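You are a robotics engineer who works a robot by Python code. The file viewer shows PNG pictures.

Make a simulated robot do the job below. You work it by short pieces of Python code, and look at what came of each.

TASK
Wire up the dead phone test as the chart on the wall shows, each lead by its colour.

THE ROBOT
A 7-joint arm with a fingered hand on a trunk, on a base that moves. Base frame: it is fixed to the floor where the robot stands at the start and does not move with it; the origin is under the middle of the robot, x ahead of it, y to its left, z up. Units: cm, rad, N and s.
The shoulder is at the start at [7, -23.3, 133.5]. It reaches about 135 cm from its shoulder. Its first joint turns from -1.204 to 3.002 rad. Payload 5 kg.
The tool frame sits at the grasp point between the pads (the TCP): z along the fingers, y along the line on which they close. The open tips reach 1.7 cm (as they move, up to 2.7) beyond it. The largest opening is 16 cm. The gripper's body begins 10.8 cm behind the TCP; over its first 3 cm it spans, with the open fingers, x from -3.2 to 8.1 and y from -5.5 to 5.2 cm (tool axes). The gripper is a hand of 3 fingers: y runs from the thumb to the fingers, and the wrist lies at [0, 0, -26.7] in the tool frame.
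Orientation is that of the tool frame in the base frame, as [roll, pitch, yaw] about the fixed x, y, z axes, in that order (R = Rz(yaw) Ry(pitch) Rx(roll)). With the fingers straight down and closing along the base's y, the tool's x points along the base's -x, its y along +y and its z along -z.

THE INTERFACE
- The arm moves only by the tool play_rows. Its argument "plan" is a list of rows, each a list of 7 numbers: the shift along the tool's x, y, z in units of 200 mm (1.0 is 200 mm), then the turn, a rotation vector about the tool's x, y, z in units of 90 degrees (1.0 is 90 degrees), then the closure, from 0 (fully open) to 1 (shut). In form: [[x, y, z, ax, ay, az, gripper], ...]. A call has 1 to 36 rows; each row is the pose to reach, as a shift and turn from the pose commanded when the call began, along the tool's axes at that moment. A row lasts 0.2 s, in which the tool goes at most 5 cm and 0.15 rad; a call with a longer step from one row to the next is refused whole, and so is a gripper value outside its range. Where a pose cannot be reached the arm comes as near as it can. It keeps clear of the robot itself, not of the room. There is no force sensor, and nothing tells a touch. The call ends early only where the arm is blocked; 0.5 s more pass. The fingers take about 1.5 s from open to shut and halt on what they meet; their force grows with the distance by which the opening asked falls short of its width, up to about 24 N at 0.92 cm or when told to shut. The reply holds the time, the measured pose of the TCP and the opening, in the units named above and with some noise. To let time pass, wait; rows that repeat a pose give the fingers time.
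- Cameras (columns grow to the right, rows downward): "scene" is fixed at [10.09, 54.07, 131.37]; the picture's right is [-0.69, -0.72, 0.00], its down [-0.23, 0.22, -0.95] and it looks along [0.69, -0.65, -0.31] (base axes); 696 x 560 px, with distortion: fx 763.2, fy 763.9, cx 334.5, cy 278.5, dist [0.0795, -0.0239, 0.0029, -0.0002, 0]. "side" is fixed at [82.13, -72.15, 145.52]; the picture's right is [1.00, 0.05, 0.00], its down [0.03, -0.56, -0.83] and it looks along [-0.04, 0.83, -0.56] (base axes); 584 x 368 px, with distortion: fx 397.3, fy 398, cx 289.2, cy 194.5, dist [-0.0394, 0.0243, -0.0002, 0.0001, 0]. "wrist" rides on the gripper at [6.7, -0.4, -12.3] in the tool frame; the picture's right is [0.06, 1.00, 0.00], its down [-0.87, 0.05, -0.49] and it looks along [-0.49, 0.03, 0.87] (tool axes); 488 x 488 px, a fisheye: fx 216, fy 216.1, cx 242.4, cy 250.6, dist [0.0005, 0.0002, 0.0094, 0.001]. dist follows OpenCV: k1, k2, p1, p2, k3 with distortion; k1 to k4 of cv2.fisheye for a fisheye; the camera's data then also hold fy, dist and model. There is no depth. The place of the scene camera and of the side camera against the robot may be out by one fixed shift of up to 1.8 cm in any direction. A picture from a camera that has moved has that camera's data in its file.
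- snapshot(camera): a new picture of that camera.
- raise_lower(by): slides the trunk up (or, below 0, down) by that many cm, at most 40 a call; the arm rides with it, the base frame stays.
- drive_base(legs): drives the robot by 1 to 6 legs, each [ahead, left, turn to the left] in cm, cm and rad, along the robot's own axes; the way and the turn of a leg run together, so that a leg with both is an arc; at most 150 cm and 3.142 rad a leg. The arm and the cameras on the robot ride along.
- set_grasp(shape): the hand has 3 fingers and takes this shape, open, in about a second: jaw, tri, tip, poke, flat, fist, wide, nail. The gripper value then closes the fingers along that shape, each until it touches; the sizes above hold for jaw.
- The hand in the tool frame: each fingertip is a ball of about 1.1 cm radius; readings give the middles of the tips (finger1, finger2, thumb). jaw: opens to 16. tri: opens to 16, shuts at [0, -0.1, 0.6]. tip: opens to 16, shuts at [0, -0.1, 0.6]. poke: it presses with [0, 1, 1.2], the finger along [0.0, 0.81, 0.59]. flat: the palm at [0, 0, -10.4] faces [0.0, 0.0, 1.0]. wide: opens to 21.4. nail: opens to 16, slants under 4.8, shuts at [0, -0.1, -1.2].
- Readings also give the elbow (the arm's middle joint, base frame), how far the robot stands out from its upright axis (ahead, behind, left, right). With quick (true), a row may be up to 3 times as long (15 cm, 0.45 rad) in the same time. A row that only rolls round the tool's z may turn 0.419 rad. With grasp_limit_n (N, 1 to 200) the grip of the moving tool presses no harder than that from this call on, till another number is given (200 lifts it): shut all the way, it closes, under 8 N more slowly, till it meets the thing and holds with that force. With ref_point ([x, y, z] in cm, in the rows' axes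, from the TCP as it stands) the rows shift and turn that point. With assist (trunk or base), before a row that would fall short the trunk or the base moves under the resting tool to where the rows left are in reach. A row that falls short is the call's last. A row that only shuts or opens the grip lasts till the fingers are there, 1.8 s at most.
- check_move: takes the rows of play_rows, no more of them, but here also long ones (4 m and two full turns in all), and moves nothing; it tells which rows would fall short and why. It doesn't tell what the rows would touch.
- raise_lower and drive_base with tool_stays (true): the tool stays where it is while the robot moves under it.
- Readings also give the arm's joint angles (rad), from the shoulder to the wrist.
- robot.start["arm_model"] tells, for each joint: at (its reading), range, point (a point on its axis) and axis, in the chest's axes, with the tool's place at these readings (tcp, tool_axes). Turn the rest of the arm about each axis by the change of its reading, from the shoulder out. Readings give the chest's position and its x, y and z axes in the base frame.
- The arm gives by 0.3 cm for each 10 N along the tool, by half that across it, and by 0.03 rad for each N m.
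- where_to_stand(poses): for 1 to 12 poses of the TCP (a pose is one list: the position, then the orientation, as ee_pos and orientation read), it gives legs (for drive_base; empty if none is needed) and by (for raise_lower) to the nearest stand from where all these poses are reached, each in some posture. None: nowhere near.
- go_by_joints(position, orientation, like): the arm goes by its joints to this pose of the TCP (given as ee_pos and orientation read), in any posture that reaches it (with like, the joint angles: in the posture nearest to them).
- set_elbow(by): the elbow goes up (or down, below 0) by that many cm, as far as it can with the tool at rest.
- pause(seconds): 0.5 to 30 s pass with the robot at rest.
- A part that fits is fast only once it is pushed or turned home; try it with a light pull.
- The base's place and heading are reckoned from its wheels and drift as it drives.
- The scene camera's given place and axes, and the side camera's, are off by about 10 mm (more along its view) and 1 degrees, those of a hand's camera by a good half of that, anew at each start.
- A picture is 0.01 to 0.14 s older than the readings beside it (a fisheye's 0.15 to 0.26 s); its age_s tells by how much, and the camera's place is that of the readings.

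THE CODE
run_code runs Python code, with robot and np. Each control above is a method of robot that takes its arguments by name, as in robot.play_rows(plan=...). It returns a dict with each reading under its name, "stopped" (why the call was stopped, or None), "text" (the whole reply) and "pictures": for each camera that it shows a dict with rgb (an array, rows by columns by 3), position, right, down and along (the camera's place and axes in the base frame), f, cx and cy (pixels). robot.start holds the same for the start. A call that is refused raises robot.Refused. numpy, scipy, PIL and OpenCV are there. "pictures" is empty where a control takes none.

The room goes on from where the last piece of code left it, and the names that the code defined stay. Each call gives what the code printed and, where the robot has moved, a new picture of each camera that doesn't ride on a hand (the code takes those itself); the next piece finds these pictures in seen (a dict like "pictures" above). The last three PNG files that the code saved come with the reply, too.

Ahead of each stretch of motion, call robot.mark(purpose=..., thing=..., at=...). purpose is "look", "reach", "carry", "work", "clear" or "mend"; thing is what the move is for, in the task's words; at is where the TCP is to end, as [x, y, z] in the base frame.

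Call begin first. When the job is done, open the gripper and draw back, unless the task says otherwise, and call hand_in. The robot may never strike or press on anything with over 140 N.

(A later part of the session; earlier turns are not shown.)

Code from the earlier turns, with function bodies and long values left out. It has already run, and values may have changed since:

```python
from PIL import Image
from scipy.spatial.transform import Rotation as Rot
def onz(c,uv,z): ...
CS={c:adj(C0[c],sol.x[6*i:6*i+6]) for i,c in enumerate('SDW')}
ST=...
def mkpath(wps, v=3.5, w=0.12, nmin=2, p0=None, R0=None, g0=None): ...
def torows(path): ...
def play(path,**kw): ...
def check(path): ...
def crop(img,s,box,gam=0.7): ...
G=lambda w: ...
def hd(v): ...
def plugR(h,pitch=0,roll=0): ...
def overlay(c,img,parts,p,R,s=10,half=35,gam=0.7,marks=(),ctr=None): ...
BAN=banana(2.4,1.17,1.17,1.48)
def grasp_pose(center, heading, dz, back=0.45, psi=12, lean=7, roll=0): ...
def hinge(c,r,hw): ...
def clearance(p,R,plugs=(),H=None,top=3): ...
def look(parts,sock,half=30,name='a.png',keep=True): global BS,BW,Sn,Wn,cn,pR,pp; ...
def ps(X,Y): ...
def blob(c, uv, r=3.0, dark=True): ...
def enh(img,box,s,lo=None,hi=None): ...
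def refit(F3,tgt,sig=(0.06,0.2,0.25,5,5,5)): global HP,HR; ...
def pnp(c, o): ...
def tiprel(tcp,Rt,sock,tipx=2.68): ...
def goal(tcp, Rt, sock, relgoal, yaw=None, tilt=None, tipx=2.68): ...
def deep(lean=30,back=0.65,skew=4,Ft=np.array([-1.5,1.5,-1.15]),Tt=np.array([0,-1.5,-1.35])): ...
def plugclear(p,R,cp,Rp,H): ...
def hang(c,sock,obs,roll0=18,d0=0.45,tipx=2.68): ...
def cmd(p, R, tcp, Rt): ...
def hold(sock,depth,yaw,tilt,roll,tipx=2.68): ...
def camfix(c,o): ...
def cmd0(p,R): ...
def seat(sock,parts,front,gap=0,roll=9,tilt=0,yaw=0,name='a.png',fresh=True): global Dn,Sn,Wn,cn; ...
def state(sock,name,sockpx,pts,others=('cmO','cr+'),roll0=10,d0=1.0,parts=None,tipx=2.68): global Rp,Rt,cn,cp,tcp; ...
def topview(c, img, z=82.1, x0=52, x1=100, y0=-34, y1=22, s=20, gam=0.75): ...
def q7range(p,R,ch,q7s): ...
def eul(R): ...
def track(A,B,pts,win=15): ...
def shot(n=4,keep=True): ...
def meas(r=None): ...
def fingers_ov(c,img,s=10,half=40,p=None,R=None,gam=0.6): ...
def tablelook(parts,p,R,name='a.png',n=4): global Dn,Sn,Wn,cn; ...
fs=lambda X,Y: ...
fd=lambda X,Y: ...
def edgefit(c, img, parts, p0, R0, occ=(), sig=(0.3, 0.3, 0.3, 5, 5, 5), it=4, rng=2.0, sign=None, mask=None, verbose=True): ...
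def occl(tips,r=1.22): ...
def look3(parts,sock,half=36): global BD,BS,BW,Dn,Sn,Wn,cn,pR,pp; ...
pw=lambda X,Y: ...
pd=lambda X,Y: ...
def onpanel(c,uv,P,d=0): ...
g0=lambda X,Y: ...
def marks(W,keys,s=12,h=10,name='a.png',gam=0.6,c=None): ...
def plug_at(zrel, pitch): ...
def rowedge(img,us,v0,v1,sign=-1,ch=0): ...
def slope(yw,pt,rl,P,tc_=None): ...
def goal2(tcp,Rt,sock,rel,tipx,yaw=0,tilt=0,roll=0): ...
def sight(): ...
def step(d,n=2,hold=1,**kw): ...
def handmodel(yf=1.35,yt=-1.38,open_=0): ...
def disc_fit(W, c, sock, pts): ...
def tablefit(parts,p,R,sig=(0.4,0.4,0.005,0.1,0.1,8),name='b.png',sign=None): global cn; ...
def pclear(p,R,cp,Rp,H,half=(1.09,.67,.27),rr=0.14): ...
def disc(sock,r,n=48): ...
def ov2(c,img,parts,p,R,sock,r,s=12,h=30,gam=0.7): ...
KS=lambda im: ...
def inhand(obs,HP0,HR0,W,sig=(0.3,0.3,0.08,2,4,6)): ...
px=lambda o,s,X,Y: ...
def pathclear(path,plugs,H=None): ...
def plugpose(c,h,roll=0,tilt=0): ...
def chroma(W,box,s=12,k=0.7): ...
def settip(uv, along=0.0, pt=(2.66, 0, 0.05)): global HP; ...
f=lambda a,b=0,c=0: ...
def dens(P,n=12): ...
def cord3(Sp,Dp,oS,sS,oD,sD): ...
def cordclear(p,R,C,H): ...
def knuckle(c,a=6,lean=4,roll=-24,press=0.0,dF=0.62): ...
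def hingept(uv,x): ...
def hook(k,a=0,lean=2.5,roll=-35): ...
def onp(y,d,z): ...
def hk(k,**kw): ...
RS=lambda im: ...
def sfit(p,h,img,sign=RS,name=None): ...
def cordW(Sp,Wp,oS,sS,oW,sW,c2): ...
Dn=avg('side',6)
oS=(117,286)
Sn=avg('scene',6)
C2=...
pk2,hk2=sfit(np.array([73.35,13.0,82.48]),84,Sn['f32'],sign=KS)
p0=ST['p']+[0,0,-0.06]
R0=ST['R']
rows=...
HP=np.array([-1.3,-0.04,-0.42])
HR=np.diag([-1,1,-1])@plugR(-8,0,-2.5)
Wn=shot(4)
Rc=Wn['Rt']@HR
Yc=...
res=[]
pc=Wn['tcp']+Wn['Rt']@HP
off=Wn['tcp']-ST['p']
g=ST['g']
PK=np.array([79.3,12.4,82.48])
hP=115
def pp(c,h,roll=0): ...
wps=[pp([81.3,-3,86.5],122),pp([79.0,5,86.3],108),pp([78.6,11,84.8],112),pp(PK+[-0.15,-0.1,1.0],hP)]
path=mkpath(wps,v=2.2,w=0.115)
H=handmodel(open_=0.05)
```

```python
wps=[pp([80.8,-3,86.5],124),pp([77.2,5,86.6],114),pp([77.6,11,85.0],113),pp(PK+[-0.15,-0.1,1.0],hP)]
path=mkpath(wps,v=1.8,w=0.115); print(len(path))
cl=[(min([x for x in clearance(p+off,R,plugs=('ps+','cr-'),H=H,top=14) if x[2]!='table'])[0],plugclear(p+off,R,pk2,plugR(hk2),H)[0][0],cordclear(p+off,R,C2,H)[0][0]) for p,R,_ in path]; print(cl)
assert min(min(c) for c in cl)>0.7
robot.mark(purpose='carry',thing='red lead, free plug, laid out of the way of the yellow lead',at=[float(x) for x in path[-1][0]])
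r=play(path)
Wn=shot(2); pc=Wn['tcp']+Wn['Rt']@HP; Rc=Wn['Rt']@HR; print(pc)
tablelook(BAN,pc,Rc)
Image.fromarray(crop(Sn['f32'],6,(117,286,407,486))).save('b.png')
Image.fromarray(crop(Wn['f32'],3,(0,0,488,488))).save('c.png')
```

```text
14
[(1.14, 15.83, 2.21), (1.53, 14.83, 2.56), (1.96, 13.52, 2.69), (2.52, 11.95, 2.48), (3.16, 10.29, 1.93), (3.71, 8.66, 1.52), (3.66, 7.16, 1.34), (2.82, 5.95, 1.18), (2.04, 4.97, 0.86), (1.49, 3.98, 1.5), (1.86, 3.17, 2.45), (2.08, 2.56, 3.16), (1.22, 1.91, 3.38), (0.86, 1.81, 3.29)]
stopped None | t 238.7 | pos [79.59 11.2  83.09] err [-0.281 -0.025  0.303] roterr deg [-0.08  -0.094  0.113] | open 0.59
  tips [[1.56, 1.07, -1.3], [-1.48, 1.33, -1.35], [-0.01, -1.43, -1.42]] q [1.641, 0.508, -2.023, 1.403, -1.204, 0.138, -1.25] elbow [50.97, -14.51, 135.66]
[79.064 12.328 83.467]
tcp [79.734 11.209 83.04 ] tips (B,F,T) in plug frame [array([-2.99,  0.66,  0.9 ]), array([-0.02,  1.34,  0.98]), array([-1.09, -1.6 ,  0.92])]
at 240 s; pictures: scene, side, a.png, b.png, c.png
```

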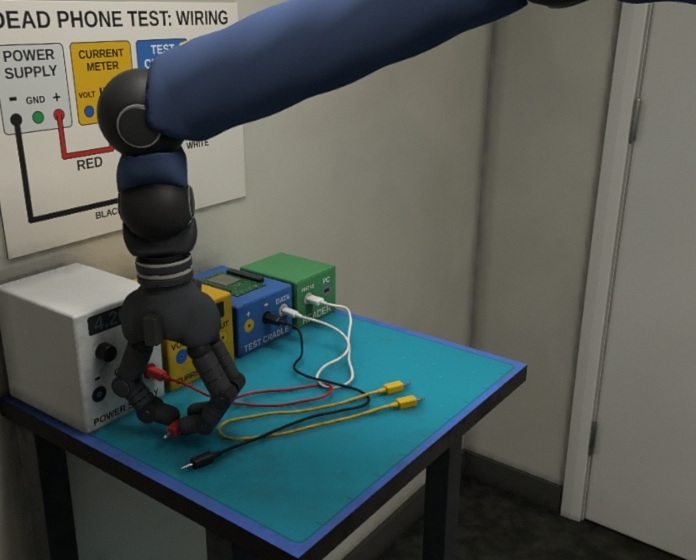

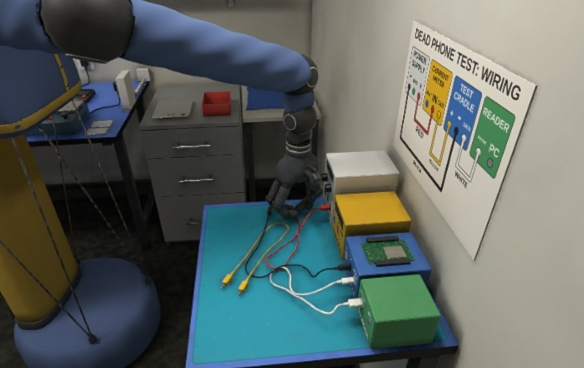

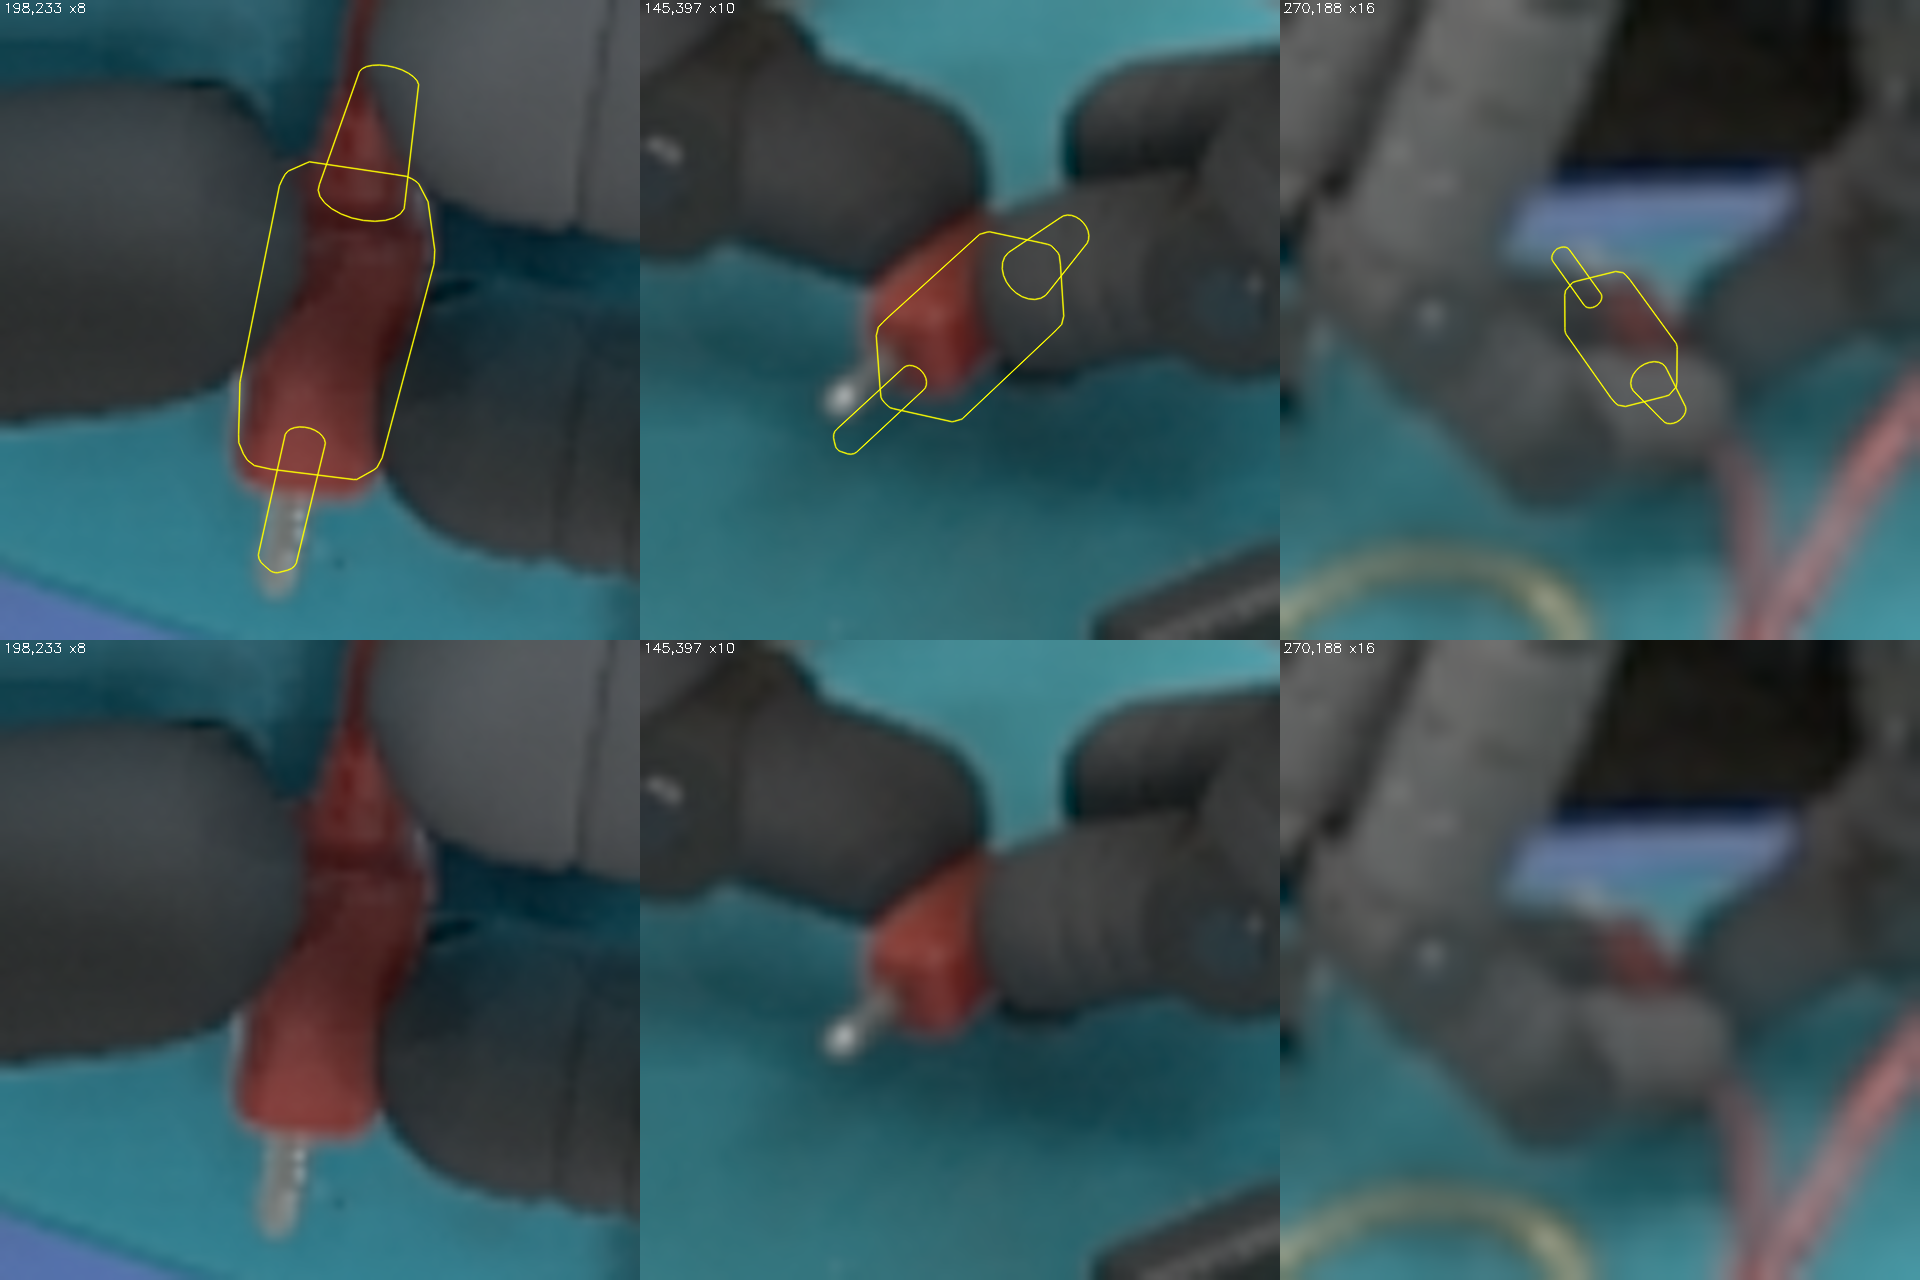

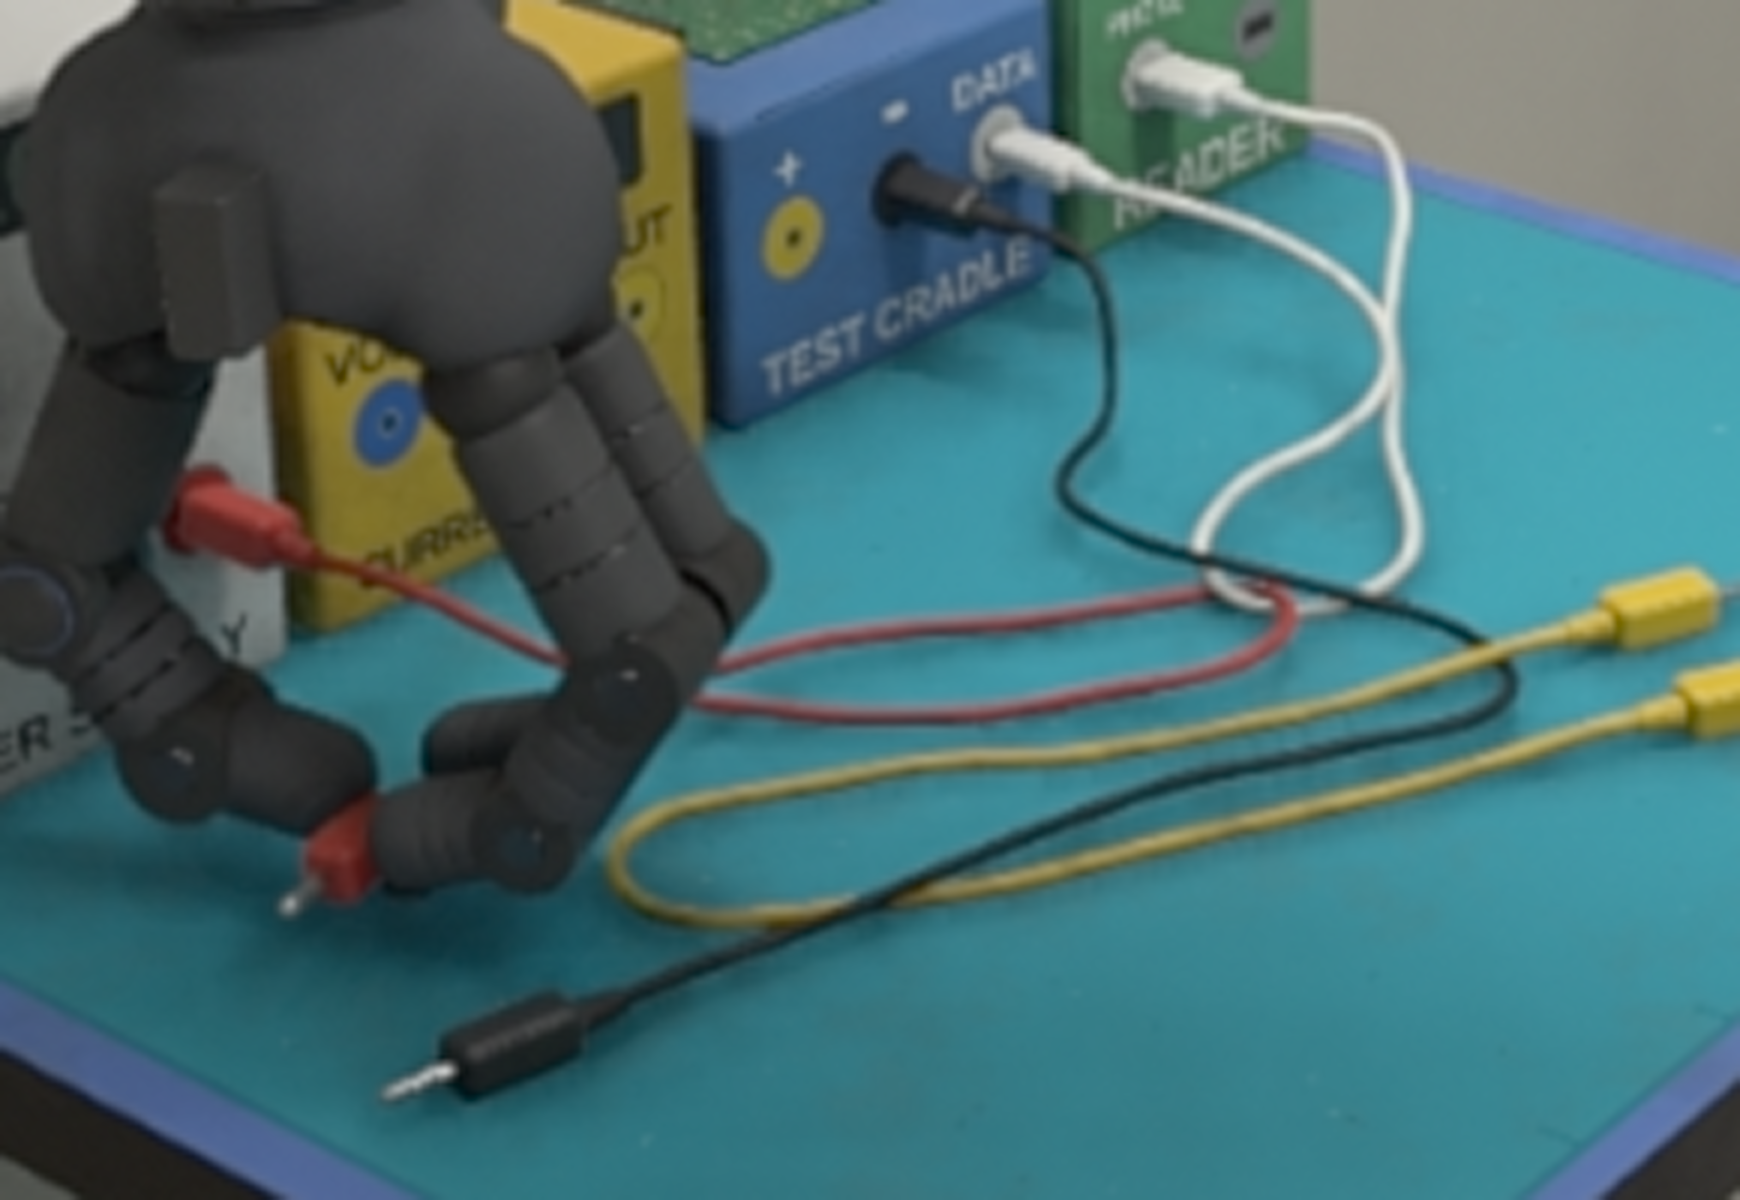

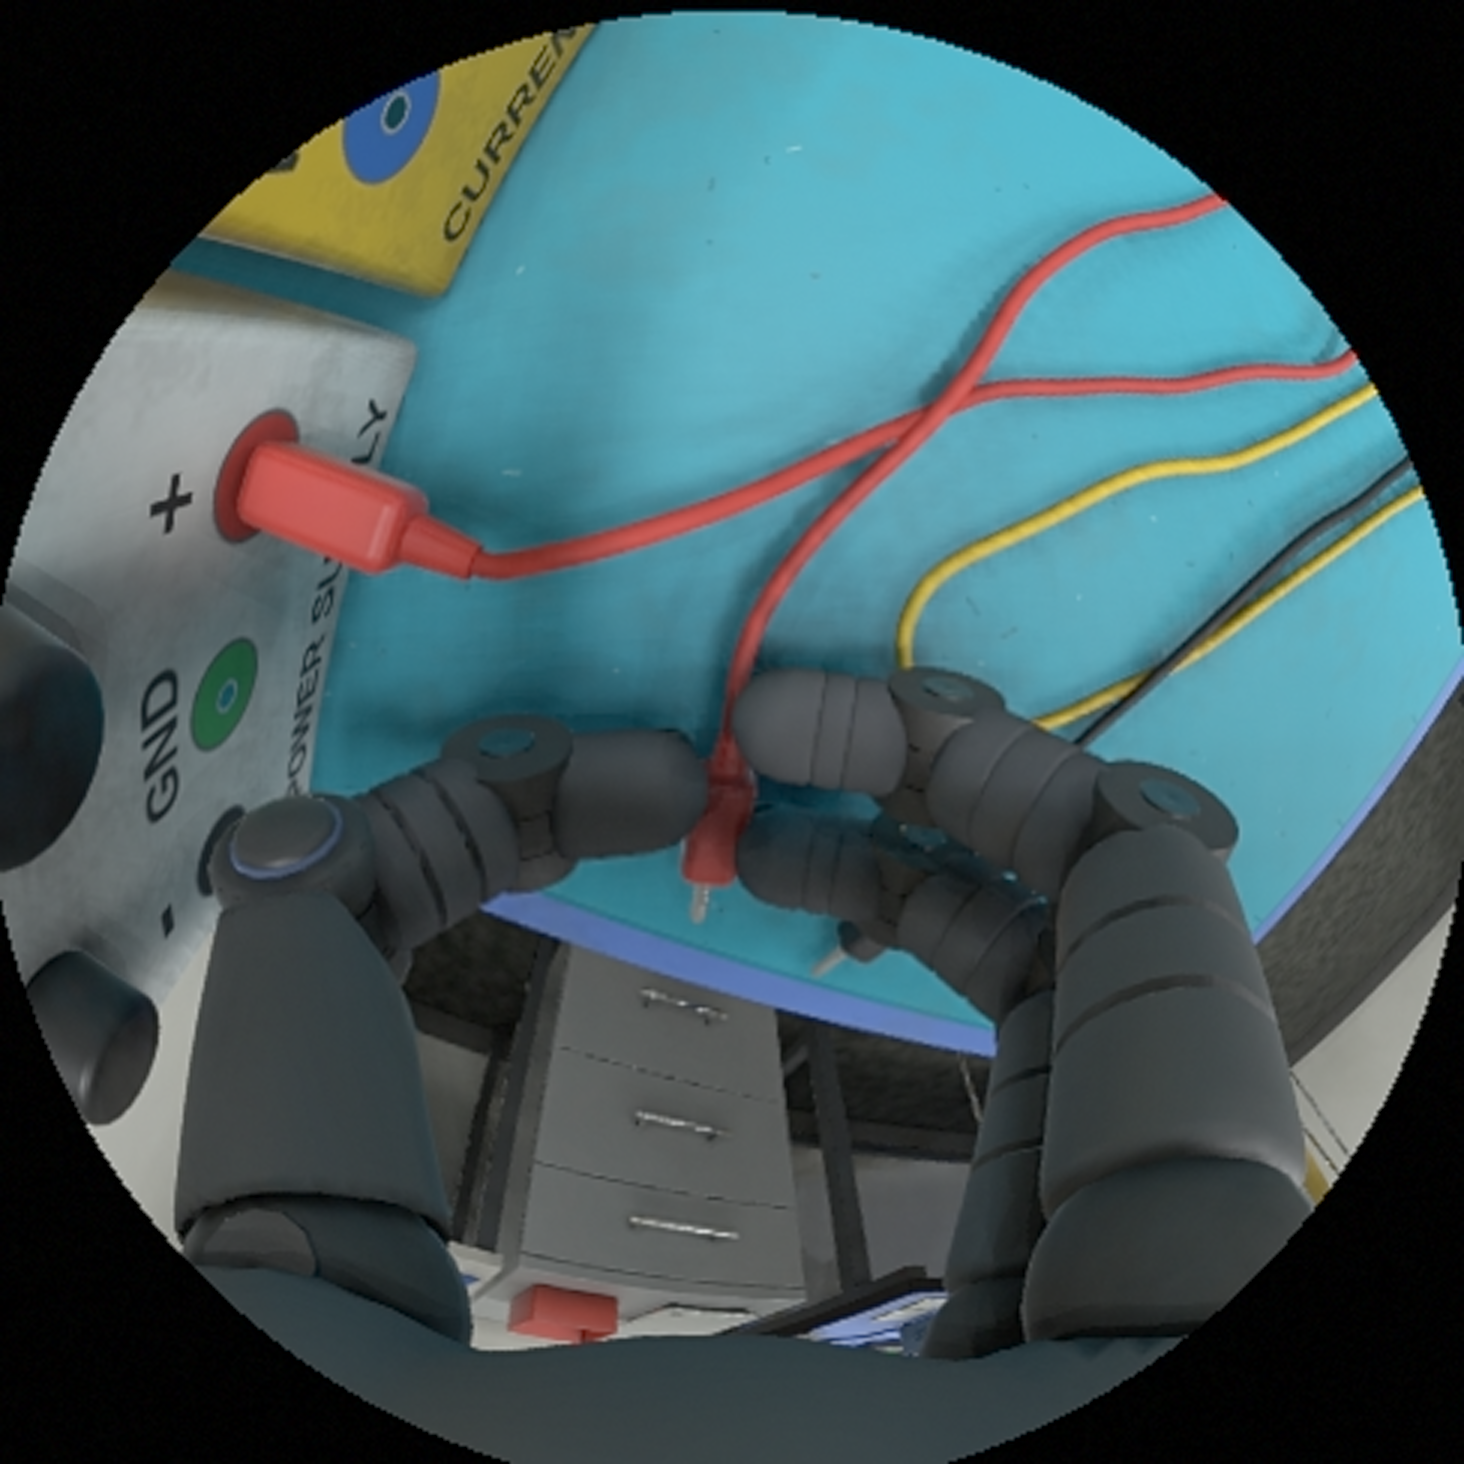

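```python
py2,hy2=sfit(np.array([66.1,-12.8,82.48]),-111,Sn['f32'],sign=None)
py1,hy1=sfit(np.array([70.1,-14.3,82.48]),-108,Sn['f32'],sign=None)
Image.fromarray(np.vstack([np.hstack([overlay(CS['S'],Sn['f32'],BAN,p,plugR(h),12,25,0.7),overlay(CS['D'],Dn['f32'],BAN,p,plugR(h),15,20,0.7)]) for p,h in((py2,hy2),(py1,hy1))])).save('a.png')
print('y1 in y2 frame',(py1-py2)@plugR(hy2))
ph,Rh=grasp_pose(py2,hy2,2.6,0.45,12,0,4)
p0=ST['p']; R0=ST['R']; h0=hd(-R0[:,0]); print(h0, hd(-Rh[:,0]))
def Rz_(a,R): return Rot.from_rotvec([0,0,np.radians(a)]).as_matrix()@R
dn=p0+[0.1,0.05,-1.03]
rows1=[(p0+[0.05,0.02,-0.5],R0,g),(p0+[0.1,0.05,-0.9],R0,g),(dn,R0,g),(dn,R0,G(0.8)),(dn,R0,G(1.4))]
tot=hd(-Rh[:,0])-h0
wps=[(dn+[-0.25,0,1.8],R0,G(1.4)),(dn+[-3,-0.8,4.6],Rz_(-12,R0),G(1.6)),(np.array([72,2,88.]),Rz_(tot*0.4,R0),G(1.6)),(np.array([67.5,-8.5,87.]),Rz_(tot*0.8,R0),G(1.6)),(ph,Rh,G(1.6))]
path2=mkpath(wps,v=2.2,w=0.16,p0=dn,R0=R0,g0=G(1.4)); print(len(path2))
H=handmodel(open_=0.55)
print([(min([x for x in clearance(p+off,R,plugs=('ps+','cr-'),H=H,top=14) if x[2]!='table'])[0]) for p,R,_ in path2]); check(path2)
```

```text
plug [ 66.19 -12.86  82.48] heading -111.5 from panel 26.09
plug [ 69.89 -14.55  82.48] heading -107.1 from panel 22.68
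y1 in y2 frame [ 0.212  4.067 -0.   ]
122.99248421118352 -99.56020099014181
30
[0.67, 0.56, 1.75, 2.55, 3.17, 3.9, 4.6, 5.53, 6.88, 8.48, 10.19, 11.69, 12.46, 12.95, 13.28, 13.43, 13.68, 14.1, 14.54, 15.08, 15.86, 16.23, 15.79, 15.17, 14.68, 14.45, 14.51, 14.74, 14.63, 14.52]
would fall short: row 25, 26, 27, 28, 29, 30 (row 25: joint 3, 7 at its end (1 is at the shoulder); short by 0.3 cm and 1.222 rad; another posture of the arm reaches the last pose; with assist the robot looks for a place from which the rows are in reach)
fingertips at the last pose, as now bent (base frame): [[68.0, -10.7, 86.0], [67.8, -13.8, 86.0], [65.2, -11.8, 85.9]]
at 240 s; pictures: scene, side, a.png
```

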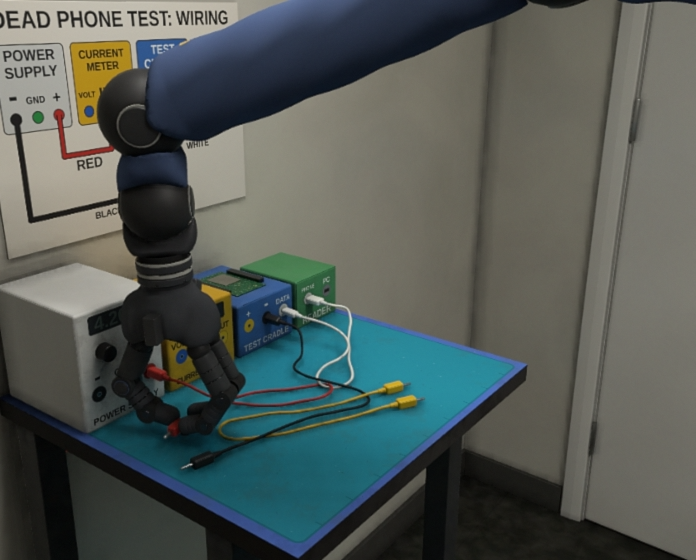

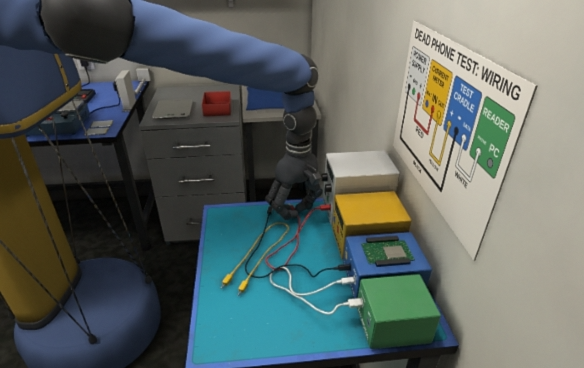

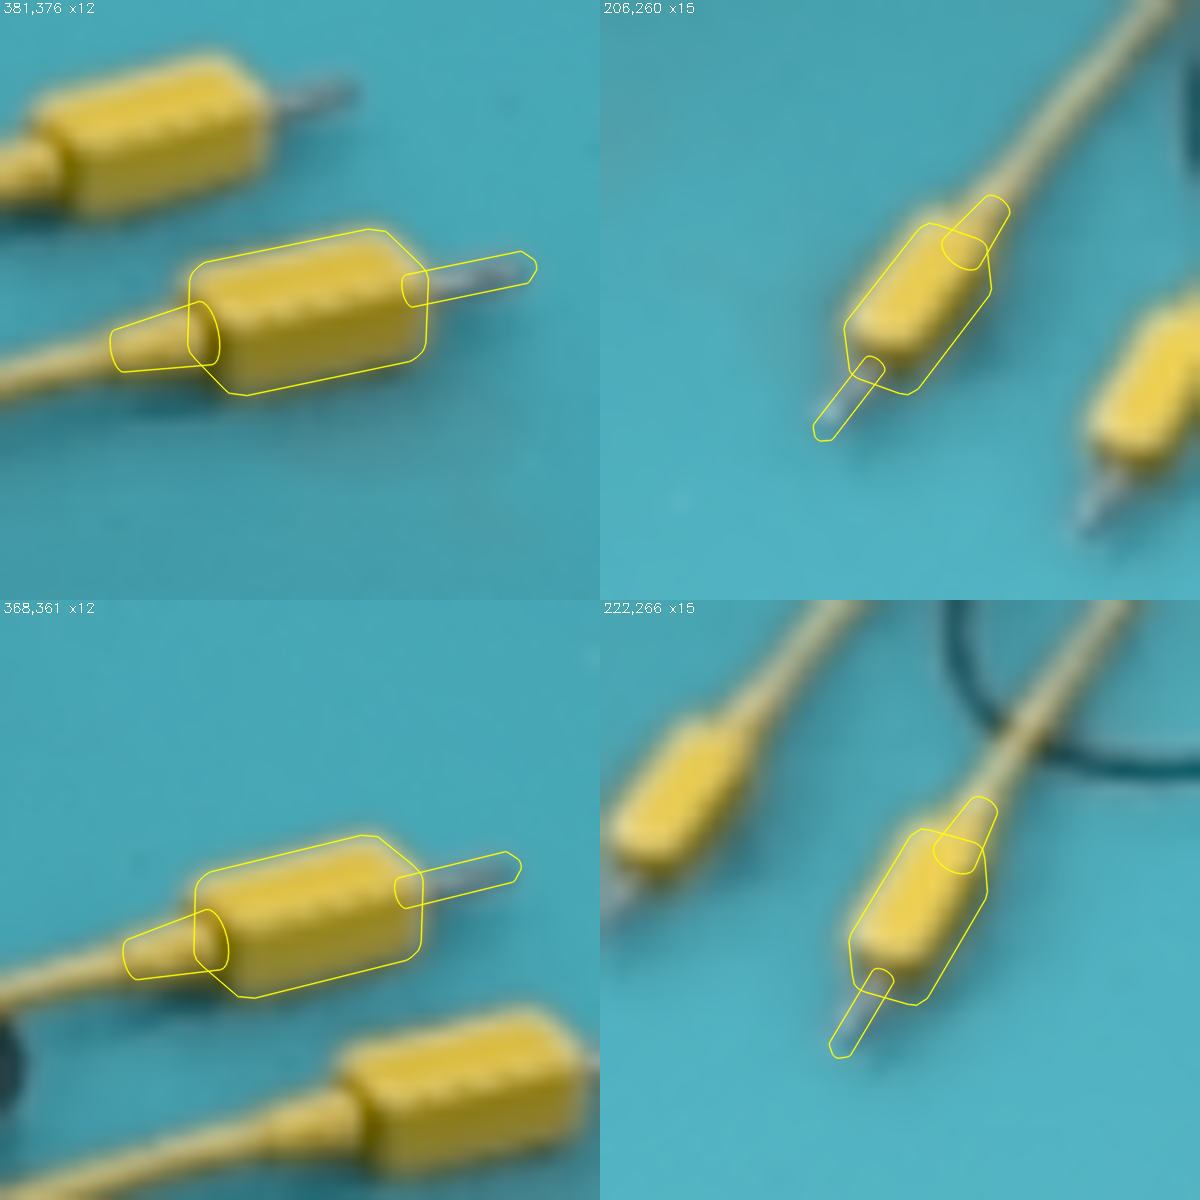

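```python
_torows0=torows
def torows(path):
    rows=np.array(_torows0(path),float); prev=np.zeros(3)
    for r_ in rows:
        v=r_[3:6]; n=np.linalg.norm(v)
        if n>1e-6:
            alt=v*(n-4)/n
            if np.linalg.norm(alt-prev)<np.linalg.norm(v-prev): r_[3:6]=alt
        prev=r_[3:6].copy()
    return rows
print(torows(path2)[20:].round(2)); check(path2)
```

```text
[[ 0.41  0.96 -0.19  0.01 -0.07  1.72  0.9 ]
 [ 0.44  1.   -0.18  0.01 -0.08  1.81  0.9 ]
 [ 0.47  1.04 -0.18  0.01 -0.08  1.9   0.9 ]
 [ 0.49  1.07 -0.17  0.01 -0.09  1.99  0.9 ]
 [ 0.52  1.1  -0.15  0.02 -0.09  2.08  0.9 ]
 [ 0.54  1.12 -0.13  0.02 -0.1   2.17  0.9 ]
 [ 0.56  1.14 -0.1   0.03 -0.11  2.26  0.9 ]
 [ 0.58  1.16 -0.07  0.03 -0.12  2.35  0.9 ]
 [ 0.59  1.18 -0.05  0.04 -0.13  2.44  0.9 ]
 [ 0.6   1.19 -0.04  0.04 -0.13  2.47  0.9 ]]
every row is in reach
fingertips at the last pose, as now bent (base frame): [[68.0, -10.7, 86.0], [67.8, -13.8, 86.0], [65.2, -11.8, 85.9]]
at 240 s; pictures: scene, side
```

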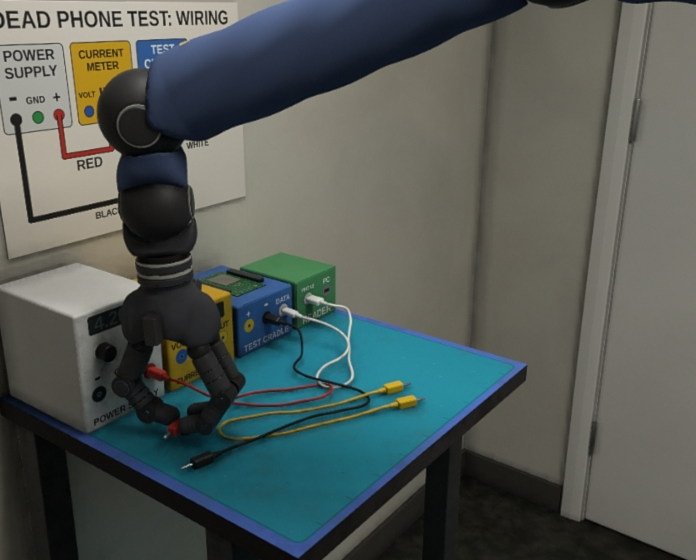

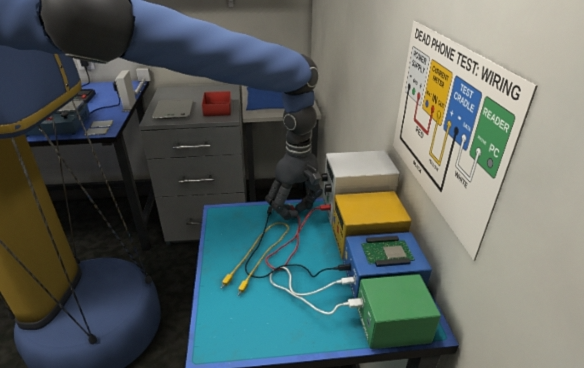

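```python
dn=p0+[0.0,0.05,-1.03]
rows1=[(p0+[0,0.02,-0.5],R0,g),(p0+[0,0.05,-0.9],R0,g),(dn,R0,g),(dn,R0,G(0.8)),(dn,R0,G(1.2))]
robot.mark(purpose='carry',thing='red lead, free plug, laid out of the way of the yellow lead',at=[float(x) for x in dn])
r=play(rows1)
pr=np.array([79.1,12.4,82.48]); hr=115
tablelook(BAN,pr,plugR(hr))
```

```text
stopped None | t 241.2 | pos [79.76 11.2  82.04] err [-0.111 -0.075  0.283] roterr deg [-0.018 -0.19   0.169] | open 1.22
  tips [[1.47, 1.7, -1.21], [-1.49, 1.71, -1.22], [-0.01, -1.78, -1.33]] q [1.627, 0.503, -2.025, 1.391, -1.194, 0.131, -1.253] elbow [51.09, -14.06, 135.26]
tcp [79.933 11.397 82.051] tips (B,F,T) in plug frame [array([-2.95,  1.09,  0.85]), array([-0.03,  1.52,  0.86]), array([-0.99, -2.14,  0.83])]
at 241 s; pictures: scene, side, a.png
```

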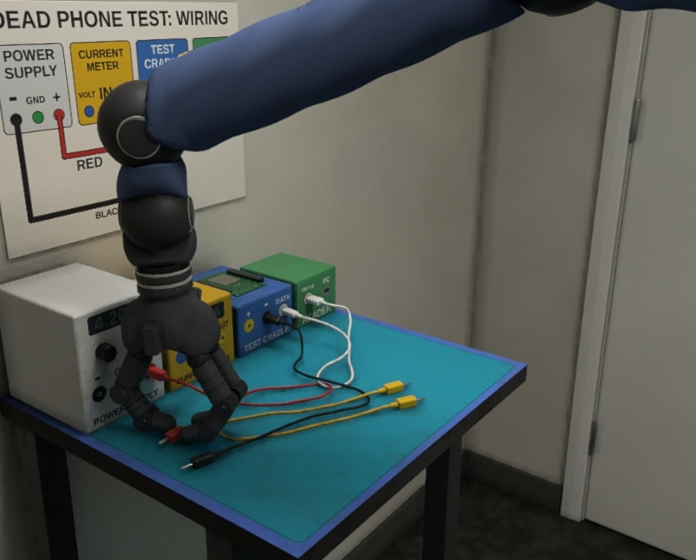

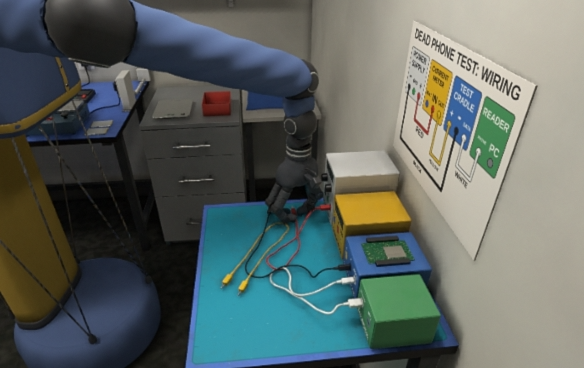

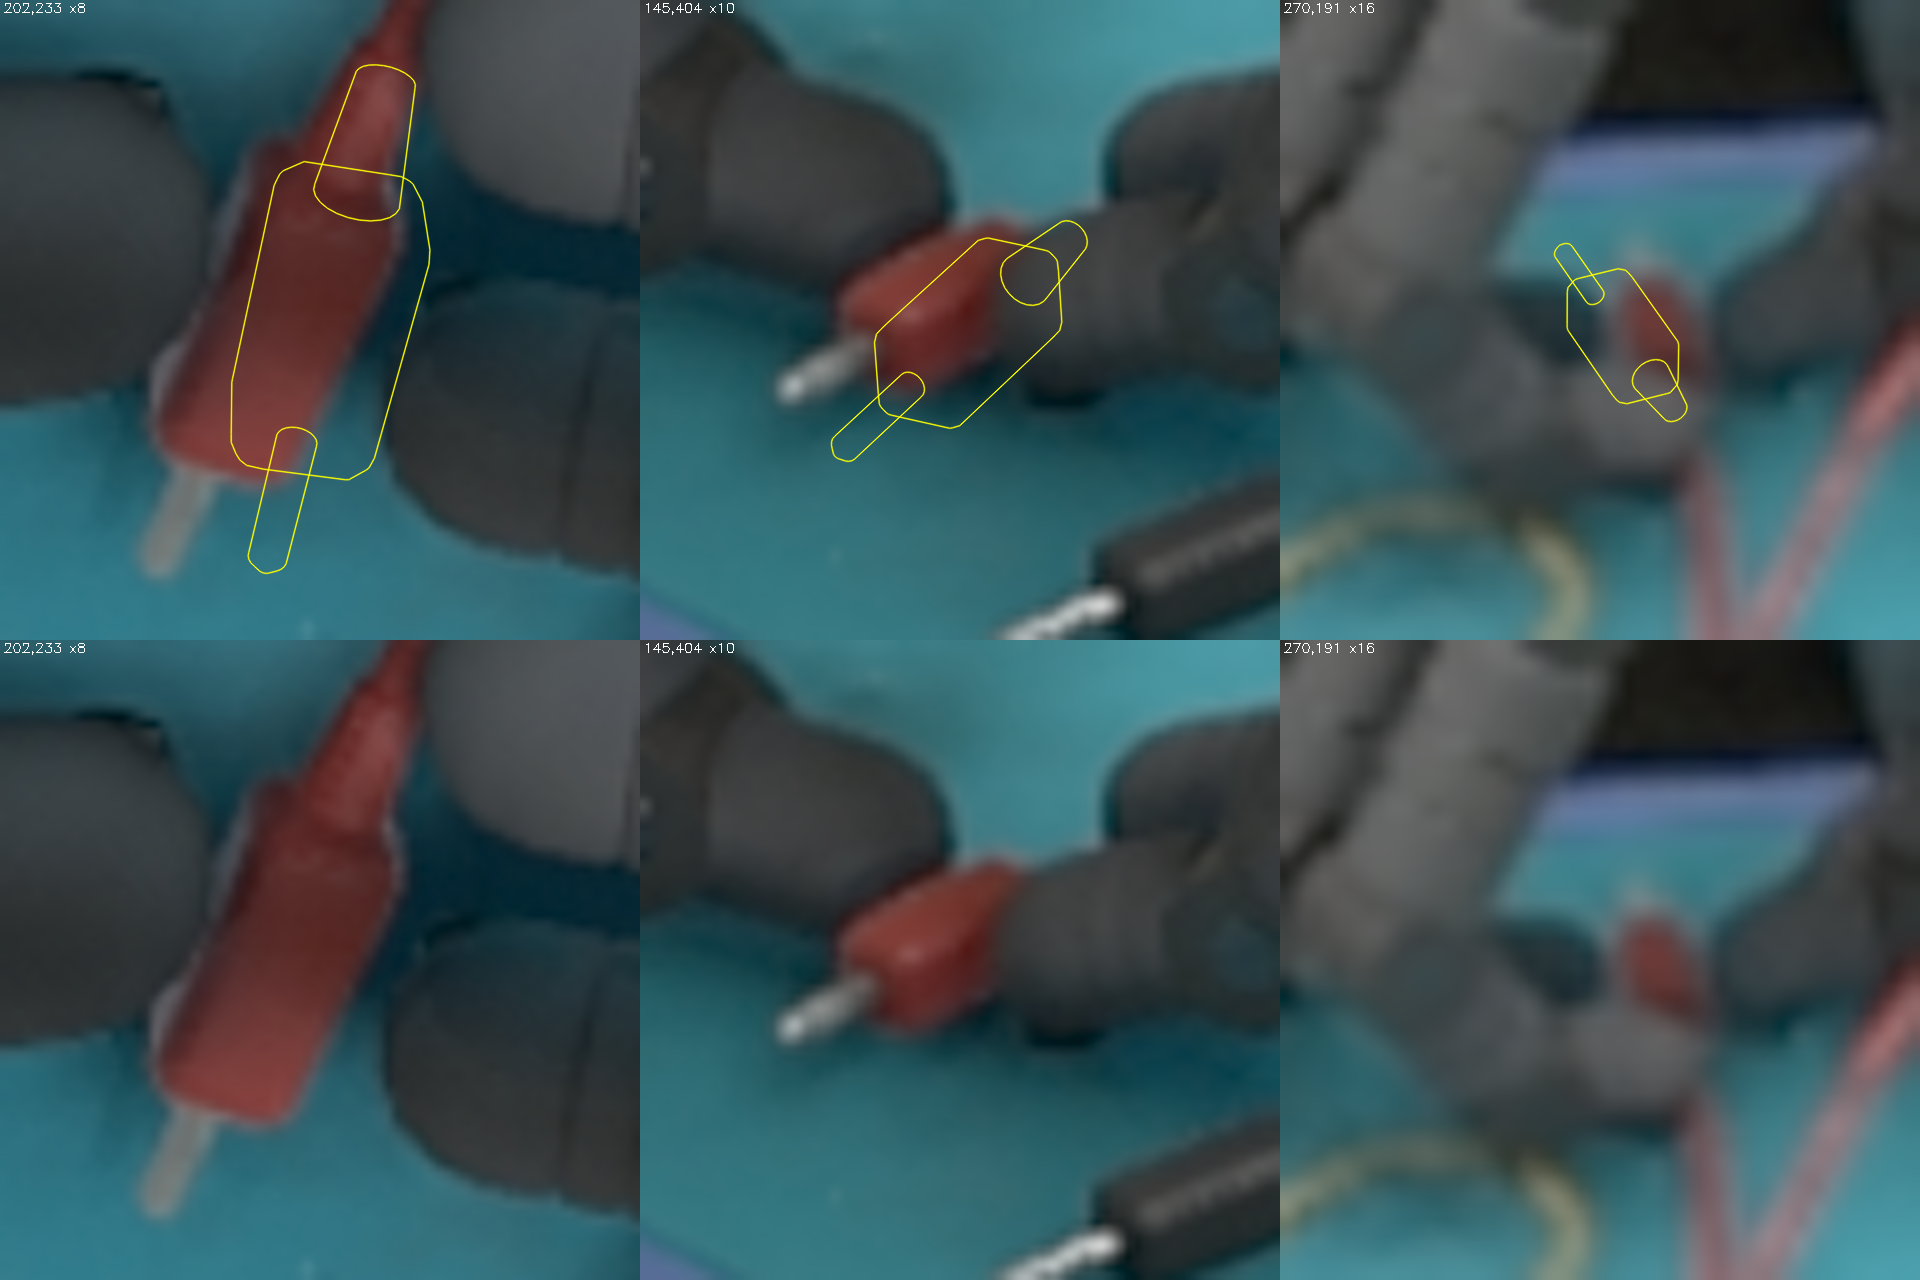

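```python
ph,Rh=grasp_pose(py2,hy2,2.6,0.45,12,0,5)
wps=[(dn+[-0.3,0,1.8],R0,G(1.3)),(dn+[-3,-0.8,4.6],Rz_(-12,R0),G(1.6)),(np.array([72,2,88.]),Rz_(tot*0.4,R0),G(1.6)),(np.array([67.5,-8.5,87.]),Rz_(tot*0.8,R0),G(1.6)),(ph,Rh,G(1.6))]
path2=mkpath(wps,v=1.9,w=0.16); print(len(path2))
robot.mark(purpose='reach',thing='yellow lead, first plug',at=[float(x) for x in ph])
r=play(path2)
tablelook(BAN,py2,plugR(hy2))
Image.fromarray(crop(Sn['f32'],5,(117,286,457,486))).save('b.png')
Image.fromarray(crop(Wn['f32'],3,(0,0,488,488))).save('c.png')
```

```text
31
stopped None | t 248.1 | pos [ 66.54 -11.75  84.59] err [-0.036 -0.01   0.119] roterr deg [ 0.052 -0.08  -0.094] | open 1.5
  tips [[1.58, 1.78, -1.21], [-1.51, 1.86, -1.23], [0.07, -1.84, -1.35]] q [1.531, 1.04, -1.799, 1.775, -1.276, -0.157, 2.461] elbow [31.7, -36.52, 131.92]
tcp [ 66.413 -11.756  84.639] tips (B,F,T) in plug frame [array([-3.02,  1.11,  3.49]), array([-0.01,  1.82,  3.57]), array([-0.79, -2.12,  3.35])]
at 248 s; pictures: scene, side, a.png, b.png, c.png
```

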